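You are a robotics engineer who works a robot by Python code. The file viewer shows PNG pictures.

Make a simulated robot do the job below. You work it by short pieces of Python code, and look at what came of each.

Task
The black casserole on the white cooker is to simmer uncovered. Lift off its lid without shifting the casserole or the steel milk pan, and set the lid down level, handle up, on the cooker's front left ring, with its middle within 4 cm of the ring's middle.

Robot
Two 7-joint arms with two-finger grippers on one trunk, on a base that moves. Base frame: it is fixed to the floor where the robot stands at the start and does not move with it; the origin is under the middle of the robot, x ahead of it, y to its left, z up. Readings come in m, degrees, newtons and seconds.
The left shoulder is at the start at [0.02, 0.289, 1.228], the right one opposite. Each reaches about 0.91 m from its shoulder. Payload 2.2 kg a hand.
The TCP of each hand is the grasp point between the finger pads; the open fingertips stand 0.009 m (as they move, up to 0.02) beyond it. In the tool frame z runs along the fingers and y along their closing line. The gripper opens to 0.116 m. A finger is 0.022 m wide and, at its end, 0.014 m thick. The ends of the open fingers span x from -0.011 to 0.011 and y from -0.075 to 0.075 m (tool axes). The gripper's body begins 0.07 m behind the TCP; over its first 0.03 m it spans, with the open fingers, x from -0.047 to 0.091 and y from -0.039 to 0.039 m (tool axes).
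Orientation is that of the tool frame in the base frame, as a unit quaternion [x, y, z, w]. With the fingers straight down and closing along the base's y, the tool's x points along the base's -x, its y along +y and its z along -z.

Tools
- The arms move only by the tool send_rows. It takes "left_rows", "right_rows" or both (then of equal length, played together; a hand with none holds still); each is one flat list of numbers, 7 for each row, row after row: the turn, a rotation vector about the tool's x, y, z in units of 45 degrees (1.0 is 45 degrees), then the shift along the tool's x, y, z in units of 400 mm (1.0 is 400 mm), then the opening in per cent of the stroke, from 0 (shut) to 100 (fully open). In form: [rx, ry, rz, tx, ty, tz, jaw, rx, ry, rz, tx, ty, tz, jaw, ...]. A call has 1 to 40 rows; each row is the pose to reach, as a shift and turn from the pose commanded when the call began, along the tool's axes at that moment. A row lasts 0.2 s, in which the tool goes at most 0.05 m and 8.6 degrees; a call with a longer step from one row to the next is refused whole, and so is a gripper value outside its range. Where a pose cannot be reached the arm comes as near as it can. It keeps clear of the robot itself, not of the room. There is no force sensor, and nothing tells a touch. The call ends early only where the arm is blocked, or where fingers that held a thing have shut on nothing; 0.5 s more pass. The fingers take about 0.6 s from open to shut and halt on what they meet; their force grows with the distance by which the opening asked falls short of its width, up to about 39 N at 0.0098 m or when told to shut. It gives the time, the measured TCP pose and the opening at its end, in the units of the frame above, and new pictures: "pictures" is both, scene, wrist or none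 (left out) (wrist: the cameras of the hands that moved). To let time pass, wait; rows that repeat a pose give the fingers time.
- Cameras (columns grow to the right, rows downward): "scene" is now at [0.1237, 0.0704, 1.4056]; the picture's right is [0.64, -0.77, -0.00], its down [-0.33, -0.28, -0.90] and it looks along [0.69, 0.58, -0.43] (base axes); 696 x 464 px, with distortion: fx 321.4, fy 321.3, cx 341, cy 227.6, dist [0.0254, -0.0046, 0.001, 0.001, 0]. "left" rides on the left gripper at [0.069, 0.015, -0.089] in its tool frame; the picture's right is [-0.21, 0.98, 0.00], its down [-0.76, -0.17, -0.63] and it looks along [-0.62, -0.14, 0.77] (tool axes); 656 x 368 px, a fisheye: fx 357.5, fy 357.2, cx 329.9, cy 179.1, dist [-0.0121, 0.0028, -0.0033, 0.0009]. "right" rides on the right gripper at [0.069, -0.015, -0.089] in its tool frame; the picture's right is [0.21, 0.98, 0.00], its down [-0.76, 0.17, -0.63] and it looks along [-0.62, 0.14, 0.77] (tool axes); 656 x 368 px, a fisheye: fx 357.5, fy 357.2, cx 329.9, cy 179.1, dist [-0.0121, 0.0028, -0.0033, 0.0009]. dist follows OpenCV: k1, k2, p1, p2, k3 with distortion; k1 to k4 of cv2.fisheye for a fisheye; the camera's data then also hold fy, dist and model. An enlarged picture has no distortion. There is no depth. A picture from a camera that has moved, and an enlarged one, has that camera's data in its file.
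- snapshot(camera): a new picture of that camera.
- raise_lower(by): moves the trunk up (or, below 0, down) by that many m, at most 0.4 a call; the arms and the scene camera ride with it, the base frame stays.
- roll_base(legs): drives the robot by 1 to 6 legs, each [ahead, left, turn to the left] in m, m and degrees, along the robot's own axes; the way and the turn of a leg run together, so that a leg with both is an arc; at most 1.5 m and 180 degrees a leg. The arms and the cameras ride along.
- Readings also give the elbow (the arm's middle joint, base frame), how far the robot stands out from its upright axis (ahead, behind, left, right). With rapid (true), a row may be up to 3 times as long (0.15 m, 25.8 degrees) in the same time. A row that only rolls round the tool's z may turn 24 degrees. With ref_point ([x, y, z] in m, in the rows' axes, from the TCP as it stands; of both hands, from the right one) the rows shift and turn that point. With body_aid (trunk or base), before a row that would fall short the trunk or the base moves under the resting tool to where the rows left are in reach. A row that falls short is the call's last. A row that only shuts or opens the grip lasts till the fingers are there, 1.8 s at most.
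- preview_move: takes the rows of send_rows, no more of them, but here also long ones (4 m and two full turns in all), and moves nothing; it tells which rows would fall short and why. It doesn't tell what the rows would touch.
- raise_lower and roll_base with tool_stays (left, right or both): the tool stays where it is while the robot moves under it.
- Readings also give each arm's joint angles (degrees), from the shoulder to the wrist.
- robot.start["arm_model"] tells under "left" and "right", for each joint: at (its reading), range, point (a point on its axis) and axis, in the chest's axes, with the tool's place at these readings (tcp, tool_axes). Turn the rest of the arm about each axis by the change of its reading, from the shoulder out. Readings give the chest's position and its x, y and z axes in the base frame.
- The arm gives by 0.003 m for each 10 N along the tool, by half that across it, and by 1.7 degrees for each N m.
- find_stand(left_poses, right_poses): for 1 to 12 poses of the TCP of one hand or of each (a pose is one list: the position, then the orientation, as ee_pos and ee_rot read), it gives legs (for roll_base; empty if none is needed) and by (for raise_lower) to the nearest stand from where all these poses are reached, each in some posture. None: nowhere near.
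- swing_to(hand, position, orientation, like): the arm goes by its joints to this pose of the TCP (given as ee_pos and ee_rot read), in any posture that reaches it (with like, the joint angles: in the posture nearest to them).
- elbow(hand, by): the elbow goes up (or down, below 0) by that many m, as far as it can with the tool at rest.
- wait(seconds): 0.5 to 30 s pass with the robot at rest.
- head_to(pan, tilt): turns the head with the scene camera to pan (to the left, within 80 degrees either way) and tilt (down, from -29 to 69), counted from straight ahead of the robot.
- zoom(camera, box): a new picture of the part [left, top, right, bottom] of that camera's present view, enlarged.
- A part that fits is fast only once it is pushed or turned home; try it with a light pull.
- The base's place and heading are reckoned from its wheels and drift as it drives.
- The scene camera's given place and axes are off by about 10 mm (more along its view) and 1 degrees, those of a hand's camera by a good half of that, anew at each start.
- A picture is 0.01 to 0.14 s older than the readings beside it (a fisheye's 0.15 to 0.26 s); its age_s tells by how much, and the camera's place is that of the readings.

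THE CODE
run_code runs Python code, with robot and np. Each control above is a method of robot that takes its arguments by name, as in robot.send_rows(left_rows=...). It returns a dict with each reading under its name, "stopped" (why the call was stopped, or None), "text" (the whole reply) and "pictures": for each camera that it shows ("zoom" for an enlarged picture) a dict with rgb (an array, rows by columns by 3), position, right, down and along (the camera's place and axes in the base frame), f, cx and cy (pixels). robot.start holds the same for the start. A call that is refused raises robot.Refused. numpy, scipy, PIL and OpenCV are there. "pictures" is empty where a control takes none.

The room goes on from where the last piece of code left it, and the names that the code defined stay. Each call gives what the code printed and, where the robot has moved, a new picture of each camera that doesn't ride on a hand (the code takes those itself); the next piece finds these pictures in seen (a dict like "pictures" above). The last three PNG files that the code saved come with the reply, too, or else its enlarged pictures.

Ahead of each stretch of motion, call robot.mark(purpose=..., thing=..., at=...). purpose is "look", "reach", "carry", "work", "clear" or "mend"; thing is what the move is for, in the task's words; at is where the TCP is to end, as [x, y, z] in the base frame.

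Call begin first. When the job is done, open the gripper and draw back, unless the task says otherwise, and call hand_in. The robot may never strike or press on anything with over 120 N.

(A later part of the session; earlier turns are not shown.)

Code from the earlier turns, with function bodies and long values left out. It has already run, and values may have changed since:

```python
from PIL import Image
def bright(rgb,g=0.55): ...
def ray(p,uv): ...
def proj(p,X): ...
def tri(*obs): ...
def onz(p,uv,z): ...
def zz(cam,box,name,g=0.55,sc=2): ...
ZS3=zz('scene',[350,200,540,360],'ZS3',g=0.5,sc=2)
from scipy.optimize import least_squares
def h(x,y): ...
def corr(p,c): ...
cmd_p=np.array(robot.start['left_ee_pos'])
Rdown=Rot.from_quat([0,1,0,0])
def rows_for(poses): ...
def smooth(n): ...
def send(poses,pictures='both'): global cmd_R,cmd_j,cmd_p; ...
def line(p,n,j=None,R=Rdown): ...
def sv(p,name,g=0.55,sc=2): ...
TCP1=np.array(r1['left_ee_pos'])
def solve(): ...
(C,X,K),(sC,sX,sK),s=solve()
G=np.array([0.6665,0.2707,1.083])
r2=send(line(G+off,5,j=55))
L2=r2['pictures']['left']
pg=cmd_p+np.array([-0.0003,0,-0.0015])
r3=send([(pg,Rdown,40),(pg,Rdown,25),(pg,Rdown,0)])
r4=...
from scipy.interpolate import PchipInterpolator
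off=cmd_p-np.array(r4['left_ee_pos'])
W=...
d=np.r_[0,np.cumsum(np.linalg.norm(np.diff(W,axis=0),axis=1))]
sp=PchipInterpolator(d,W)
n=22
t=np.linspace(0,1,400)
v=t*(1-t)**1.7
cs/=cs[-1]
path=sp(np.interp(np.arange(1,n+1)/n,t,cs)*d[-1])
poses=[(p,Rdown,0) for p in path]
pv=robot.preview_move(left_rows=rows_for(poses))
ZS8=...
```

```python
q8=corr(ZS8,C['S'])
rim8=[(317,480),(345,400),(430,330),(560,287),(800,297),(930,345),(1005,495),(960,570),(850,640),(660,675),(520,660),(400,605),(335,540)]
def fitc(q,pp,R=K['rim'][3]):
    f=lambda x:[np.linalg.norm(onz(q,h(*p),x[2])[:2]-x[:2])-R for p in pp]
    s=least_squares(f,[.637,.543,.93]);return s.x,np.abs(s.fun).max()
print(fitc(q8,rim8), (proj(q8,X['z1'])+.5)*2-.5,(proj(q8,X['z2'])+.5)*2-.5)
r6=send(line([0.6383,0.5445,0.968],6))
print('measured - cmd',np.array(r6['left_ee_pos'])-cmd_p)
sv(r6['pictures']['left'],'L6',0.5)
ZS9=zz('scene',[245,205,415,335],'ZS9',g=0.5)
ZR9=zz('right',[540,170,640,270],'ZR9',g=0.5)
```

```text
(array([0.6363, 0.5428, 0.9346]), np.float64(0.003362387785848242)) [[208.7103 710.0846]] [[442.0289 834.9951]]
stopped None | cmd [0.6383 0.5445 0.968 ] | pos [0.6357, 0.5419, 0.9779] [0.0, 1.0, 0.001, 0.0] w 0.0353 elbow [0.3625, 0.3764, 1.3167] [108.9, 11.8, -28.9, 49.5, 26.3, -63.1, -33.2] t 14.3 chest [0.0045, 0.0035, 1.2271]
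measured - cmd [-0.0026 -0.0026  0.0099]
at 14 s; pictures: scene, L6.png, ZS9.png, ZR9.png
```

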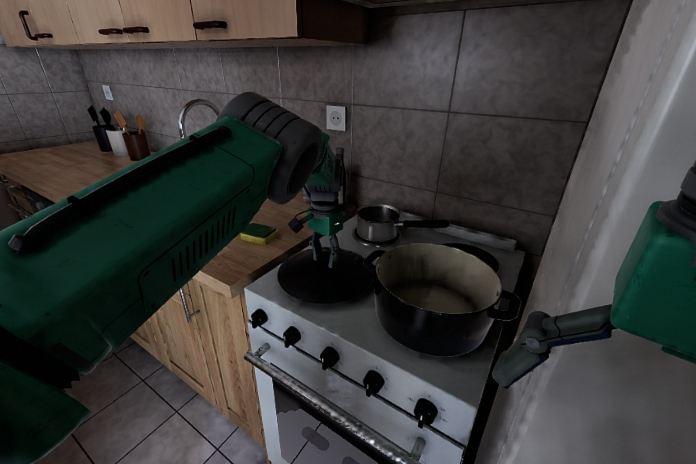

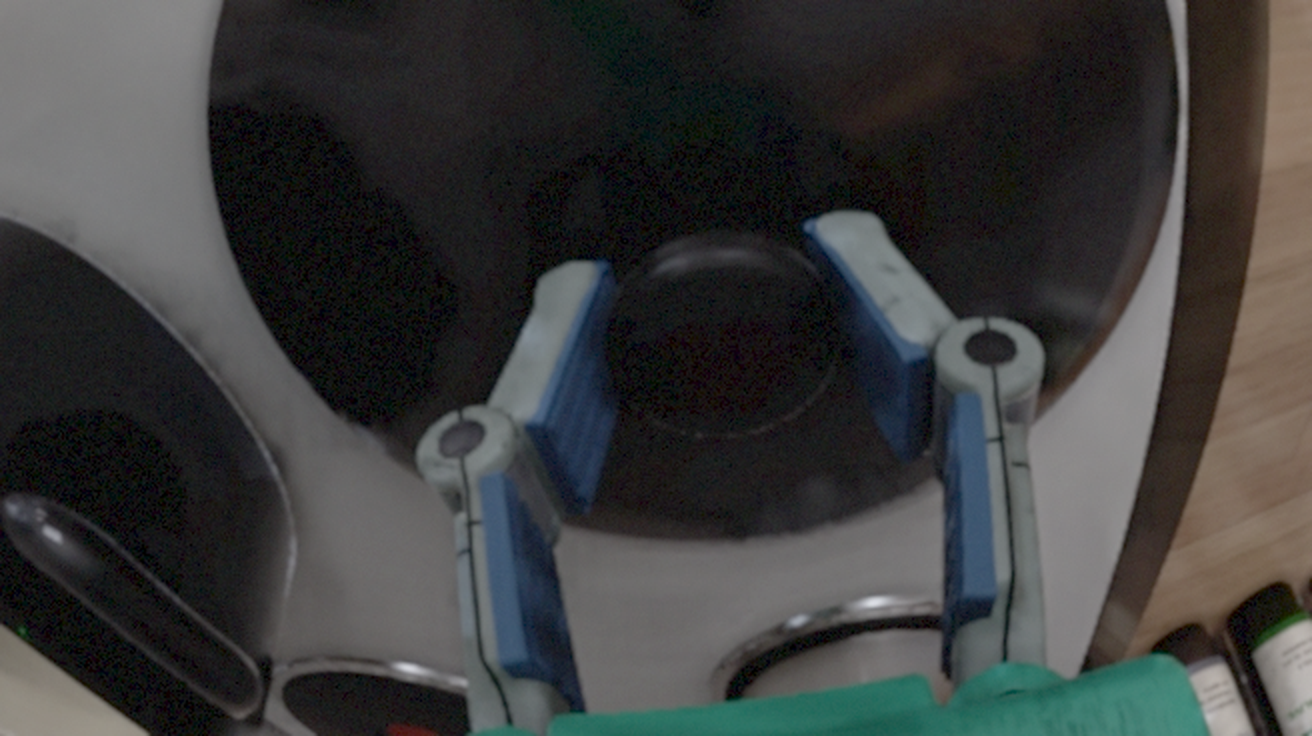

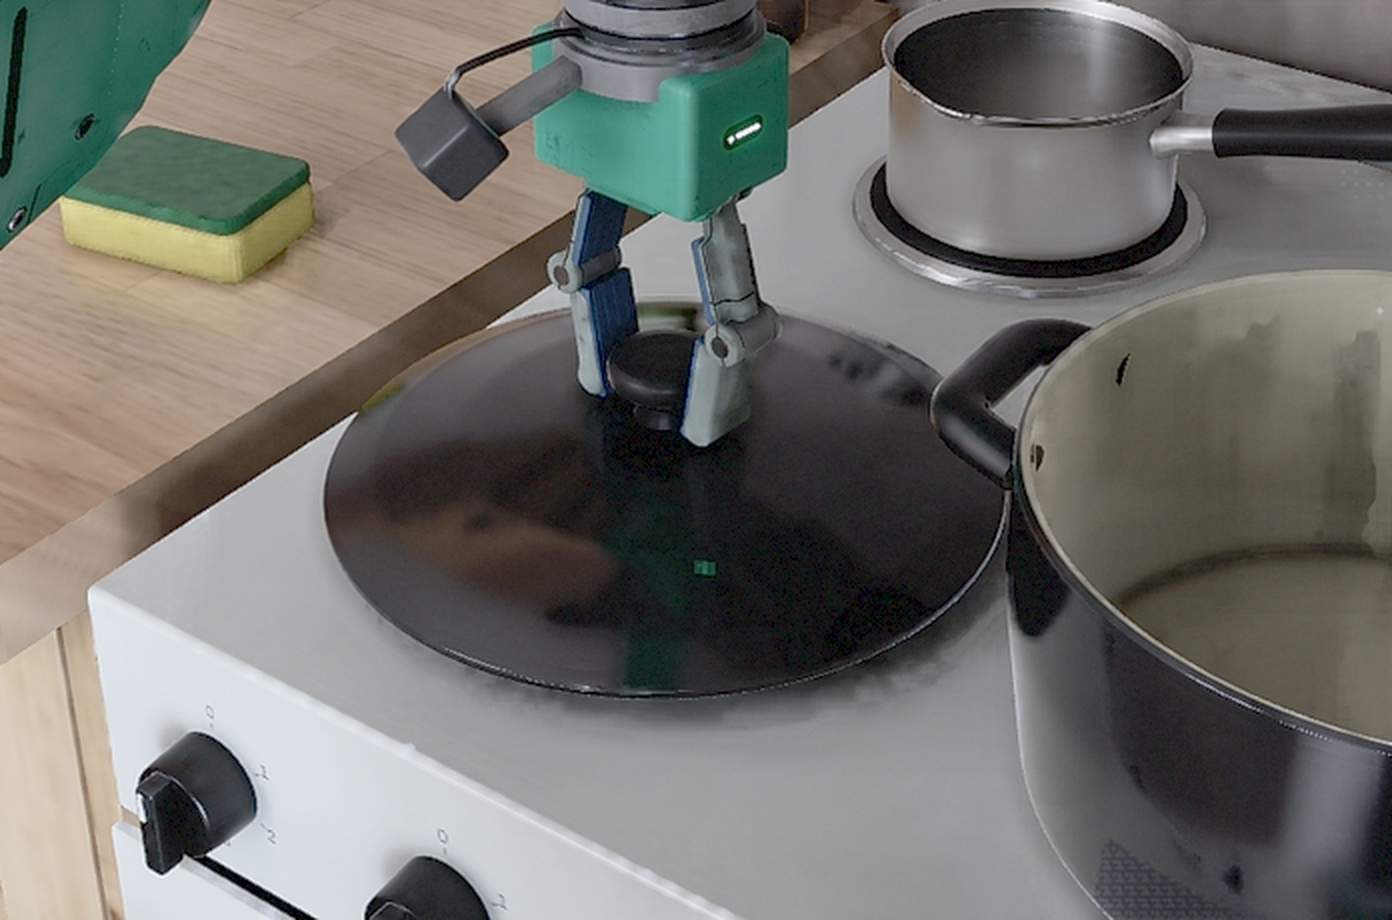

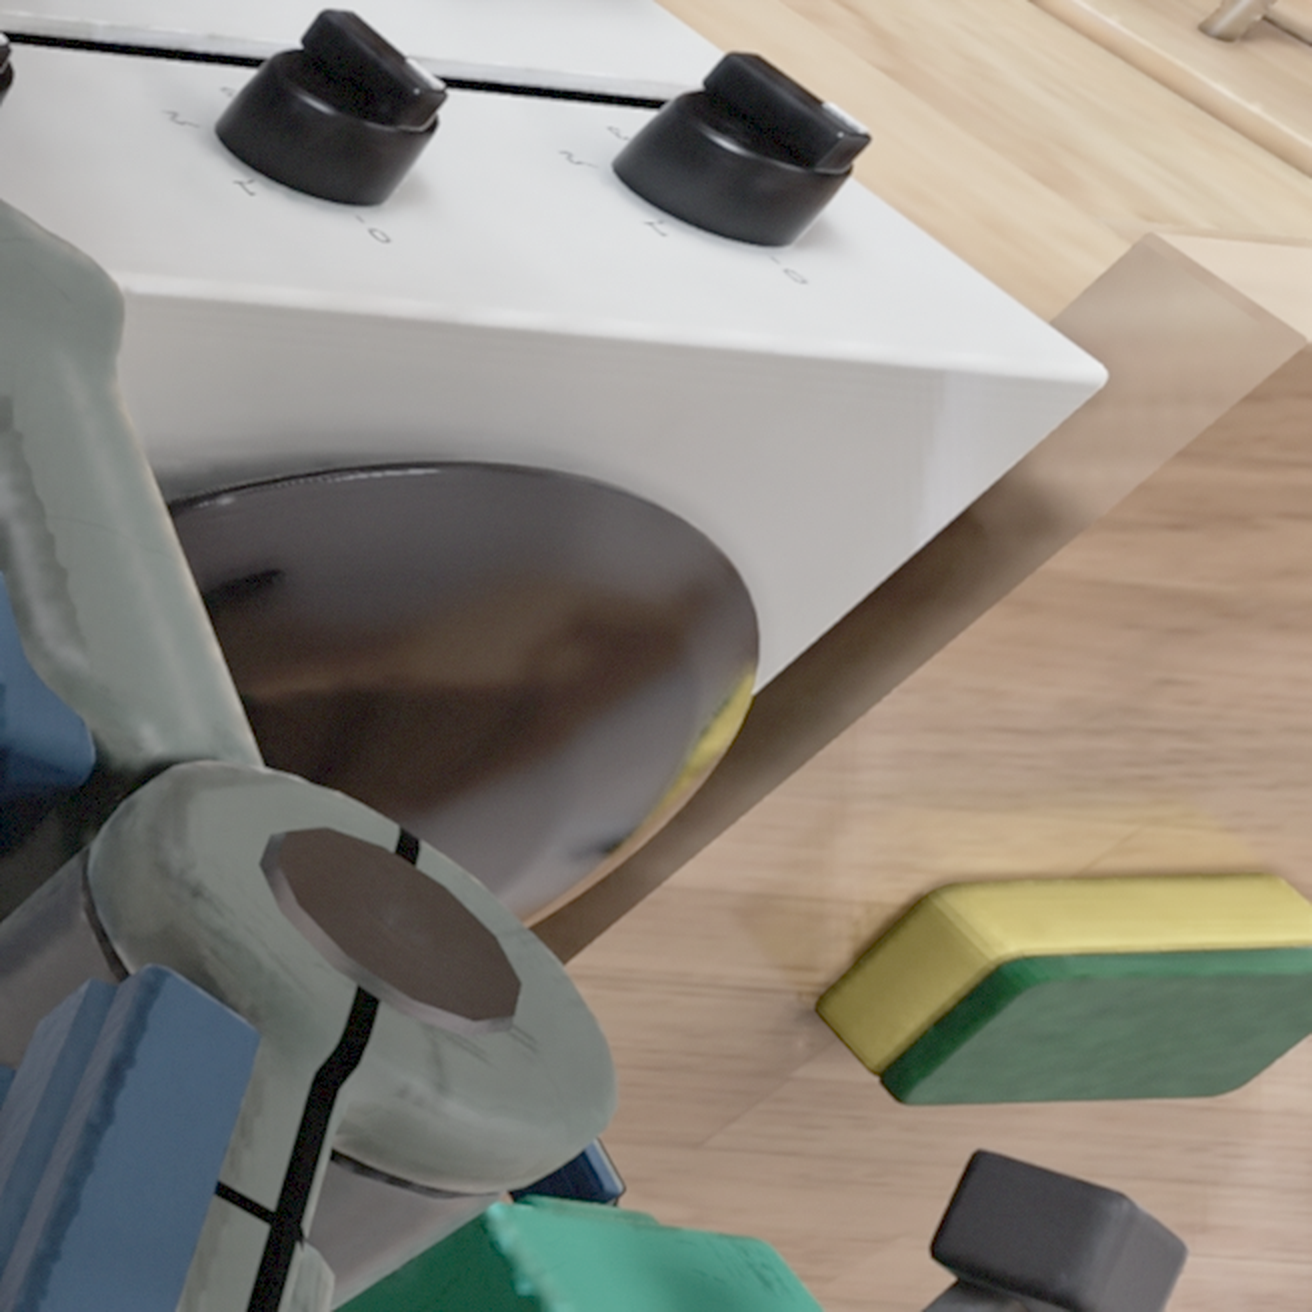

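```python
end=np.array([0.50,0.535,1.18])
robot.mark(purpose='clear',thing="the lid on the front left ring",at=end.tolist())
p0=np.array([0.6375,0.5435,0.9745])
poses=[(p0,Rdown,0),(p0,Rdown,60)]
B=np.array([p0,p0+[0,0,0.11],p0+[-0.03,0,0.17],end])
for s_ in smooth(11):
    p=(1-s_)**3*B[0]+3*s_*(1-s_)**2*B[1]+3*s_**2*(1-s_)*B[2]+s_**3*B[3]
    poses.append((p,Rdown,min(100,60+80*s_)))
print(max(np.linalg.norm(poses[i+1][0]-poses[i][0]) for i in range(len(poses)-1)))
r7=send(poses)
L7=r7['pictures']['left'];sv(L7,'L7',0.55)
ZS10=zz('scene',[255,195,535,375],'ZS10',g=0.5)
ZR10=zz('right',[540,170,640,270],'ZR10',g=0.5)
```

```text
0.033665485984423
stopped None | cmd [0.5   0.535 1.18 ] | pos [0.5009, 0.5336, 1.1811] [-0.001, 1.0, -0.001, -0.001] w 0.1147 elbow [0.2547, 0.3227, 1.5062] [143.6, 2.5, -38.2, 84.7, 22.0, -65.5, -42.8] t 18.4 chest [0.0041, 0.0027, 1.227]
at 18 s; pictures: scene, L7.png, ZS10.png, ZR10.png
```

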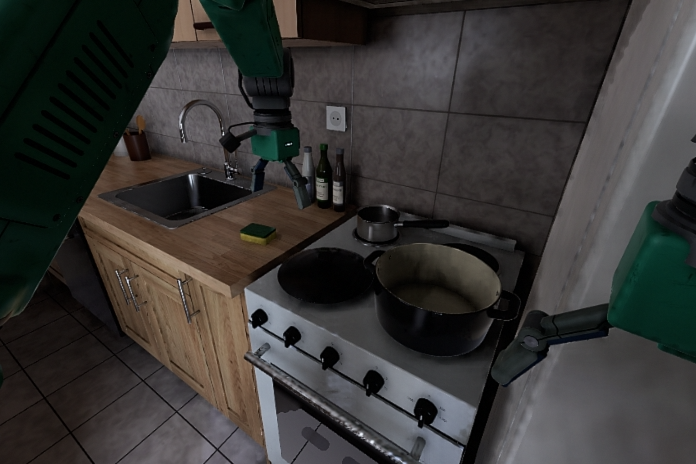

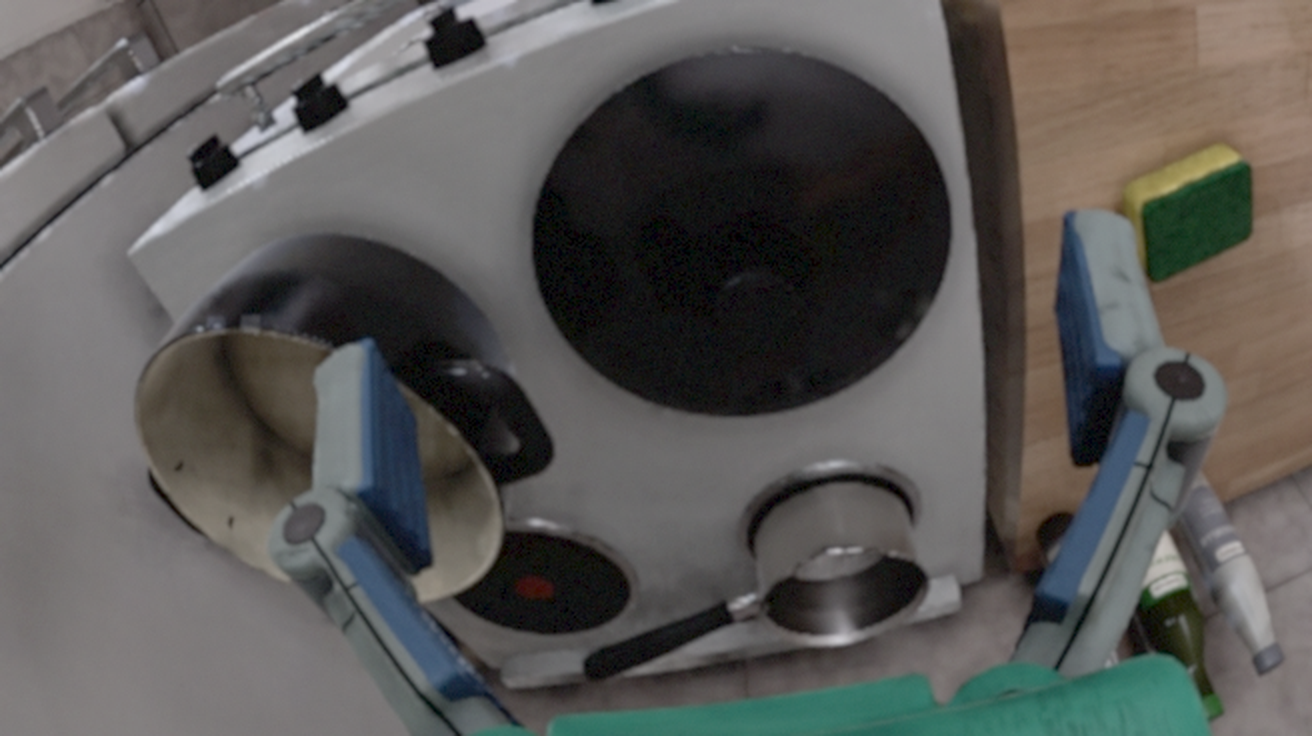

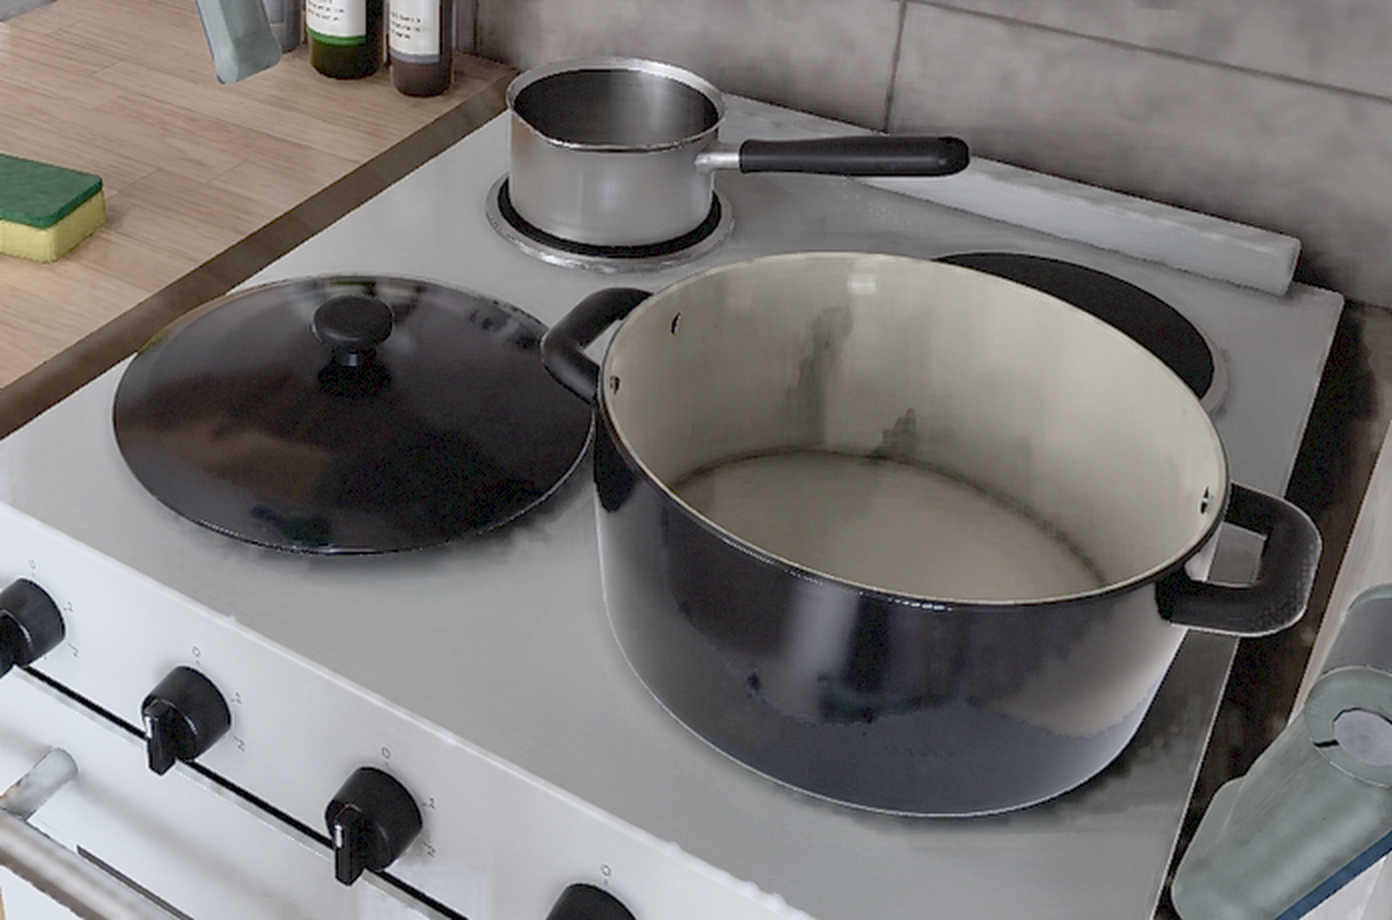

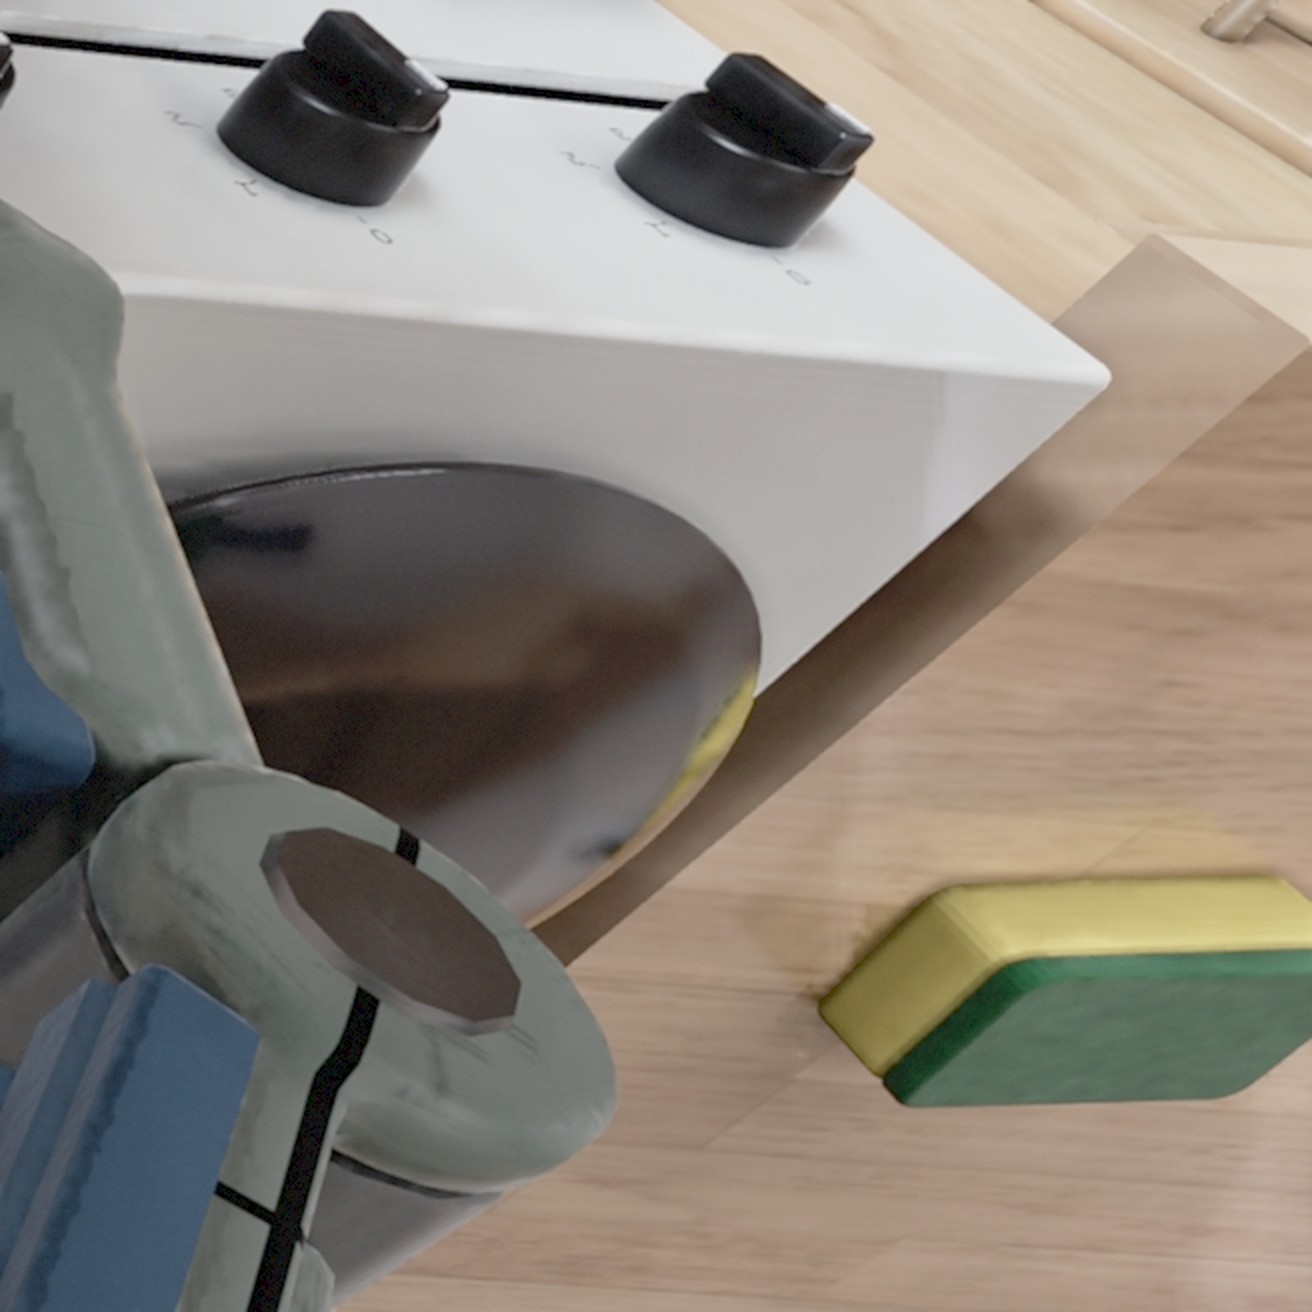

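```python
obs=[(corr(L7,C['L']),[(533,240),(570,135),(660,68),(750,49),(850,73),(925,145),(951,235),(920,325),(840,390),(740,416),(630,392),(560,325)]),
     (corr(ZS10,C['S']),[(113,410),(140,350),(235,290),(350,275),(470,292),(540,325),(590,430),(500,522),(350,553),(220,530),(140,470)]),
     (corr(ZR10,C['R']),[(175,503),(320,470),(460,462),(620,485),(730,560),(762,650),(720,765),(620,868),(535,923)])]
def f(x):
    n=np.array([x[3],x[4],1.]);r=[]
    for q,pp in obs:
        for p in pp:
            o,d=ray(q,h(*p));w=o+d*((x[:3]-o)@n)/(d@n);r.append(np.linalg.norm(w-x[:3])-x[5])
    return r
s=least_squares(f,[.637,.543,.93,0,0,.123]);print(s.x,np.abs(s.fun).max())
print('offset',np.linalg.norm(s.x[:2]-K['ring'][:2]),'tilt deg',np.degrees(np.hypot(*s.x[3:5])))
Z=robot.zoom(camera='scene',box=[350,200,540,360])['pictures']['zoom']
Image.fromarray(((bright(Z['rgb'],.5).astype(float)+bright(ZS3['rgb'],.5))/2).astype(np.uint8)).resize((1392,920),Image.LANCZOS).save('blend.png')
```

```text
[ 0.6337  0.5396  0.9284  0.0015 -0.0203  0.1205] 0.0033672218665685982
offset 0.004549979805950005 tilt deg 1.1648865535668138
at 18 s; pictures: blend.png
```

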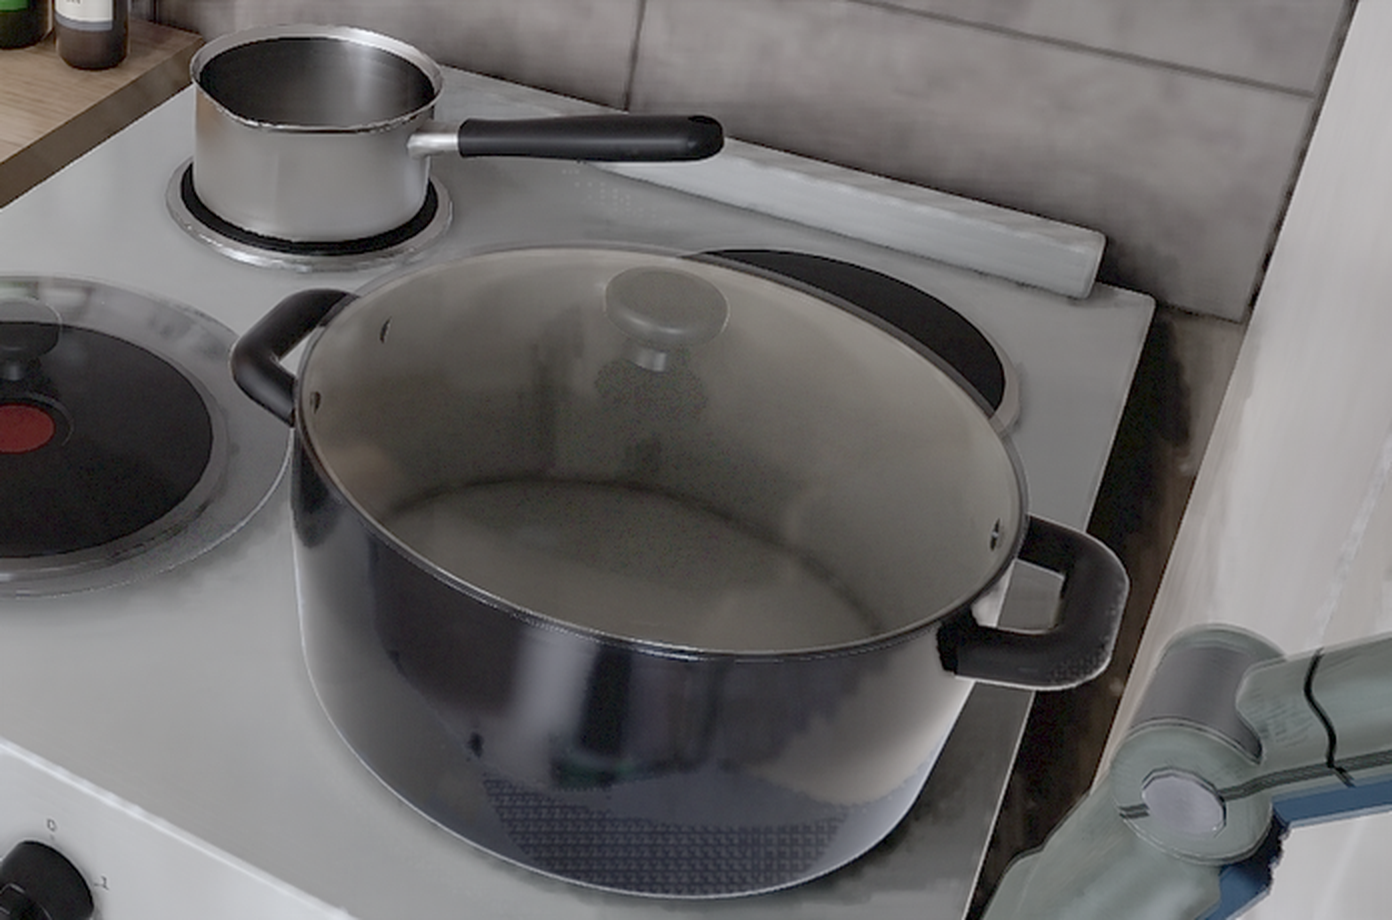

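Request:
hand_in()

```text
Handed in.
```

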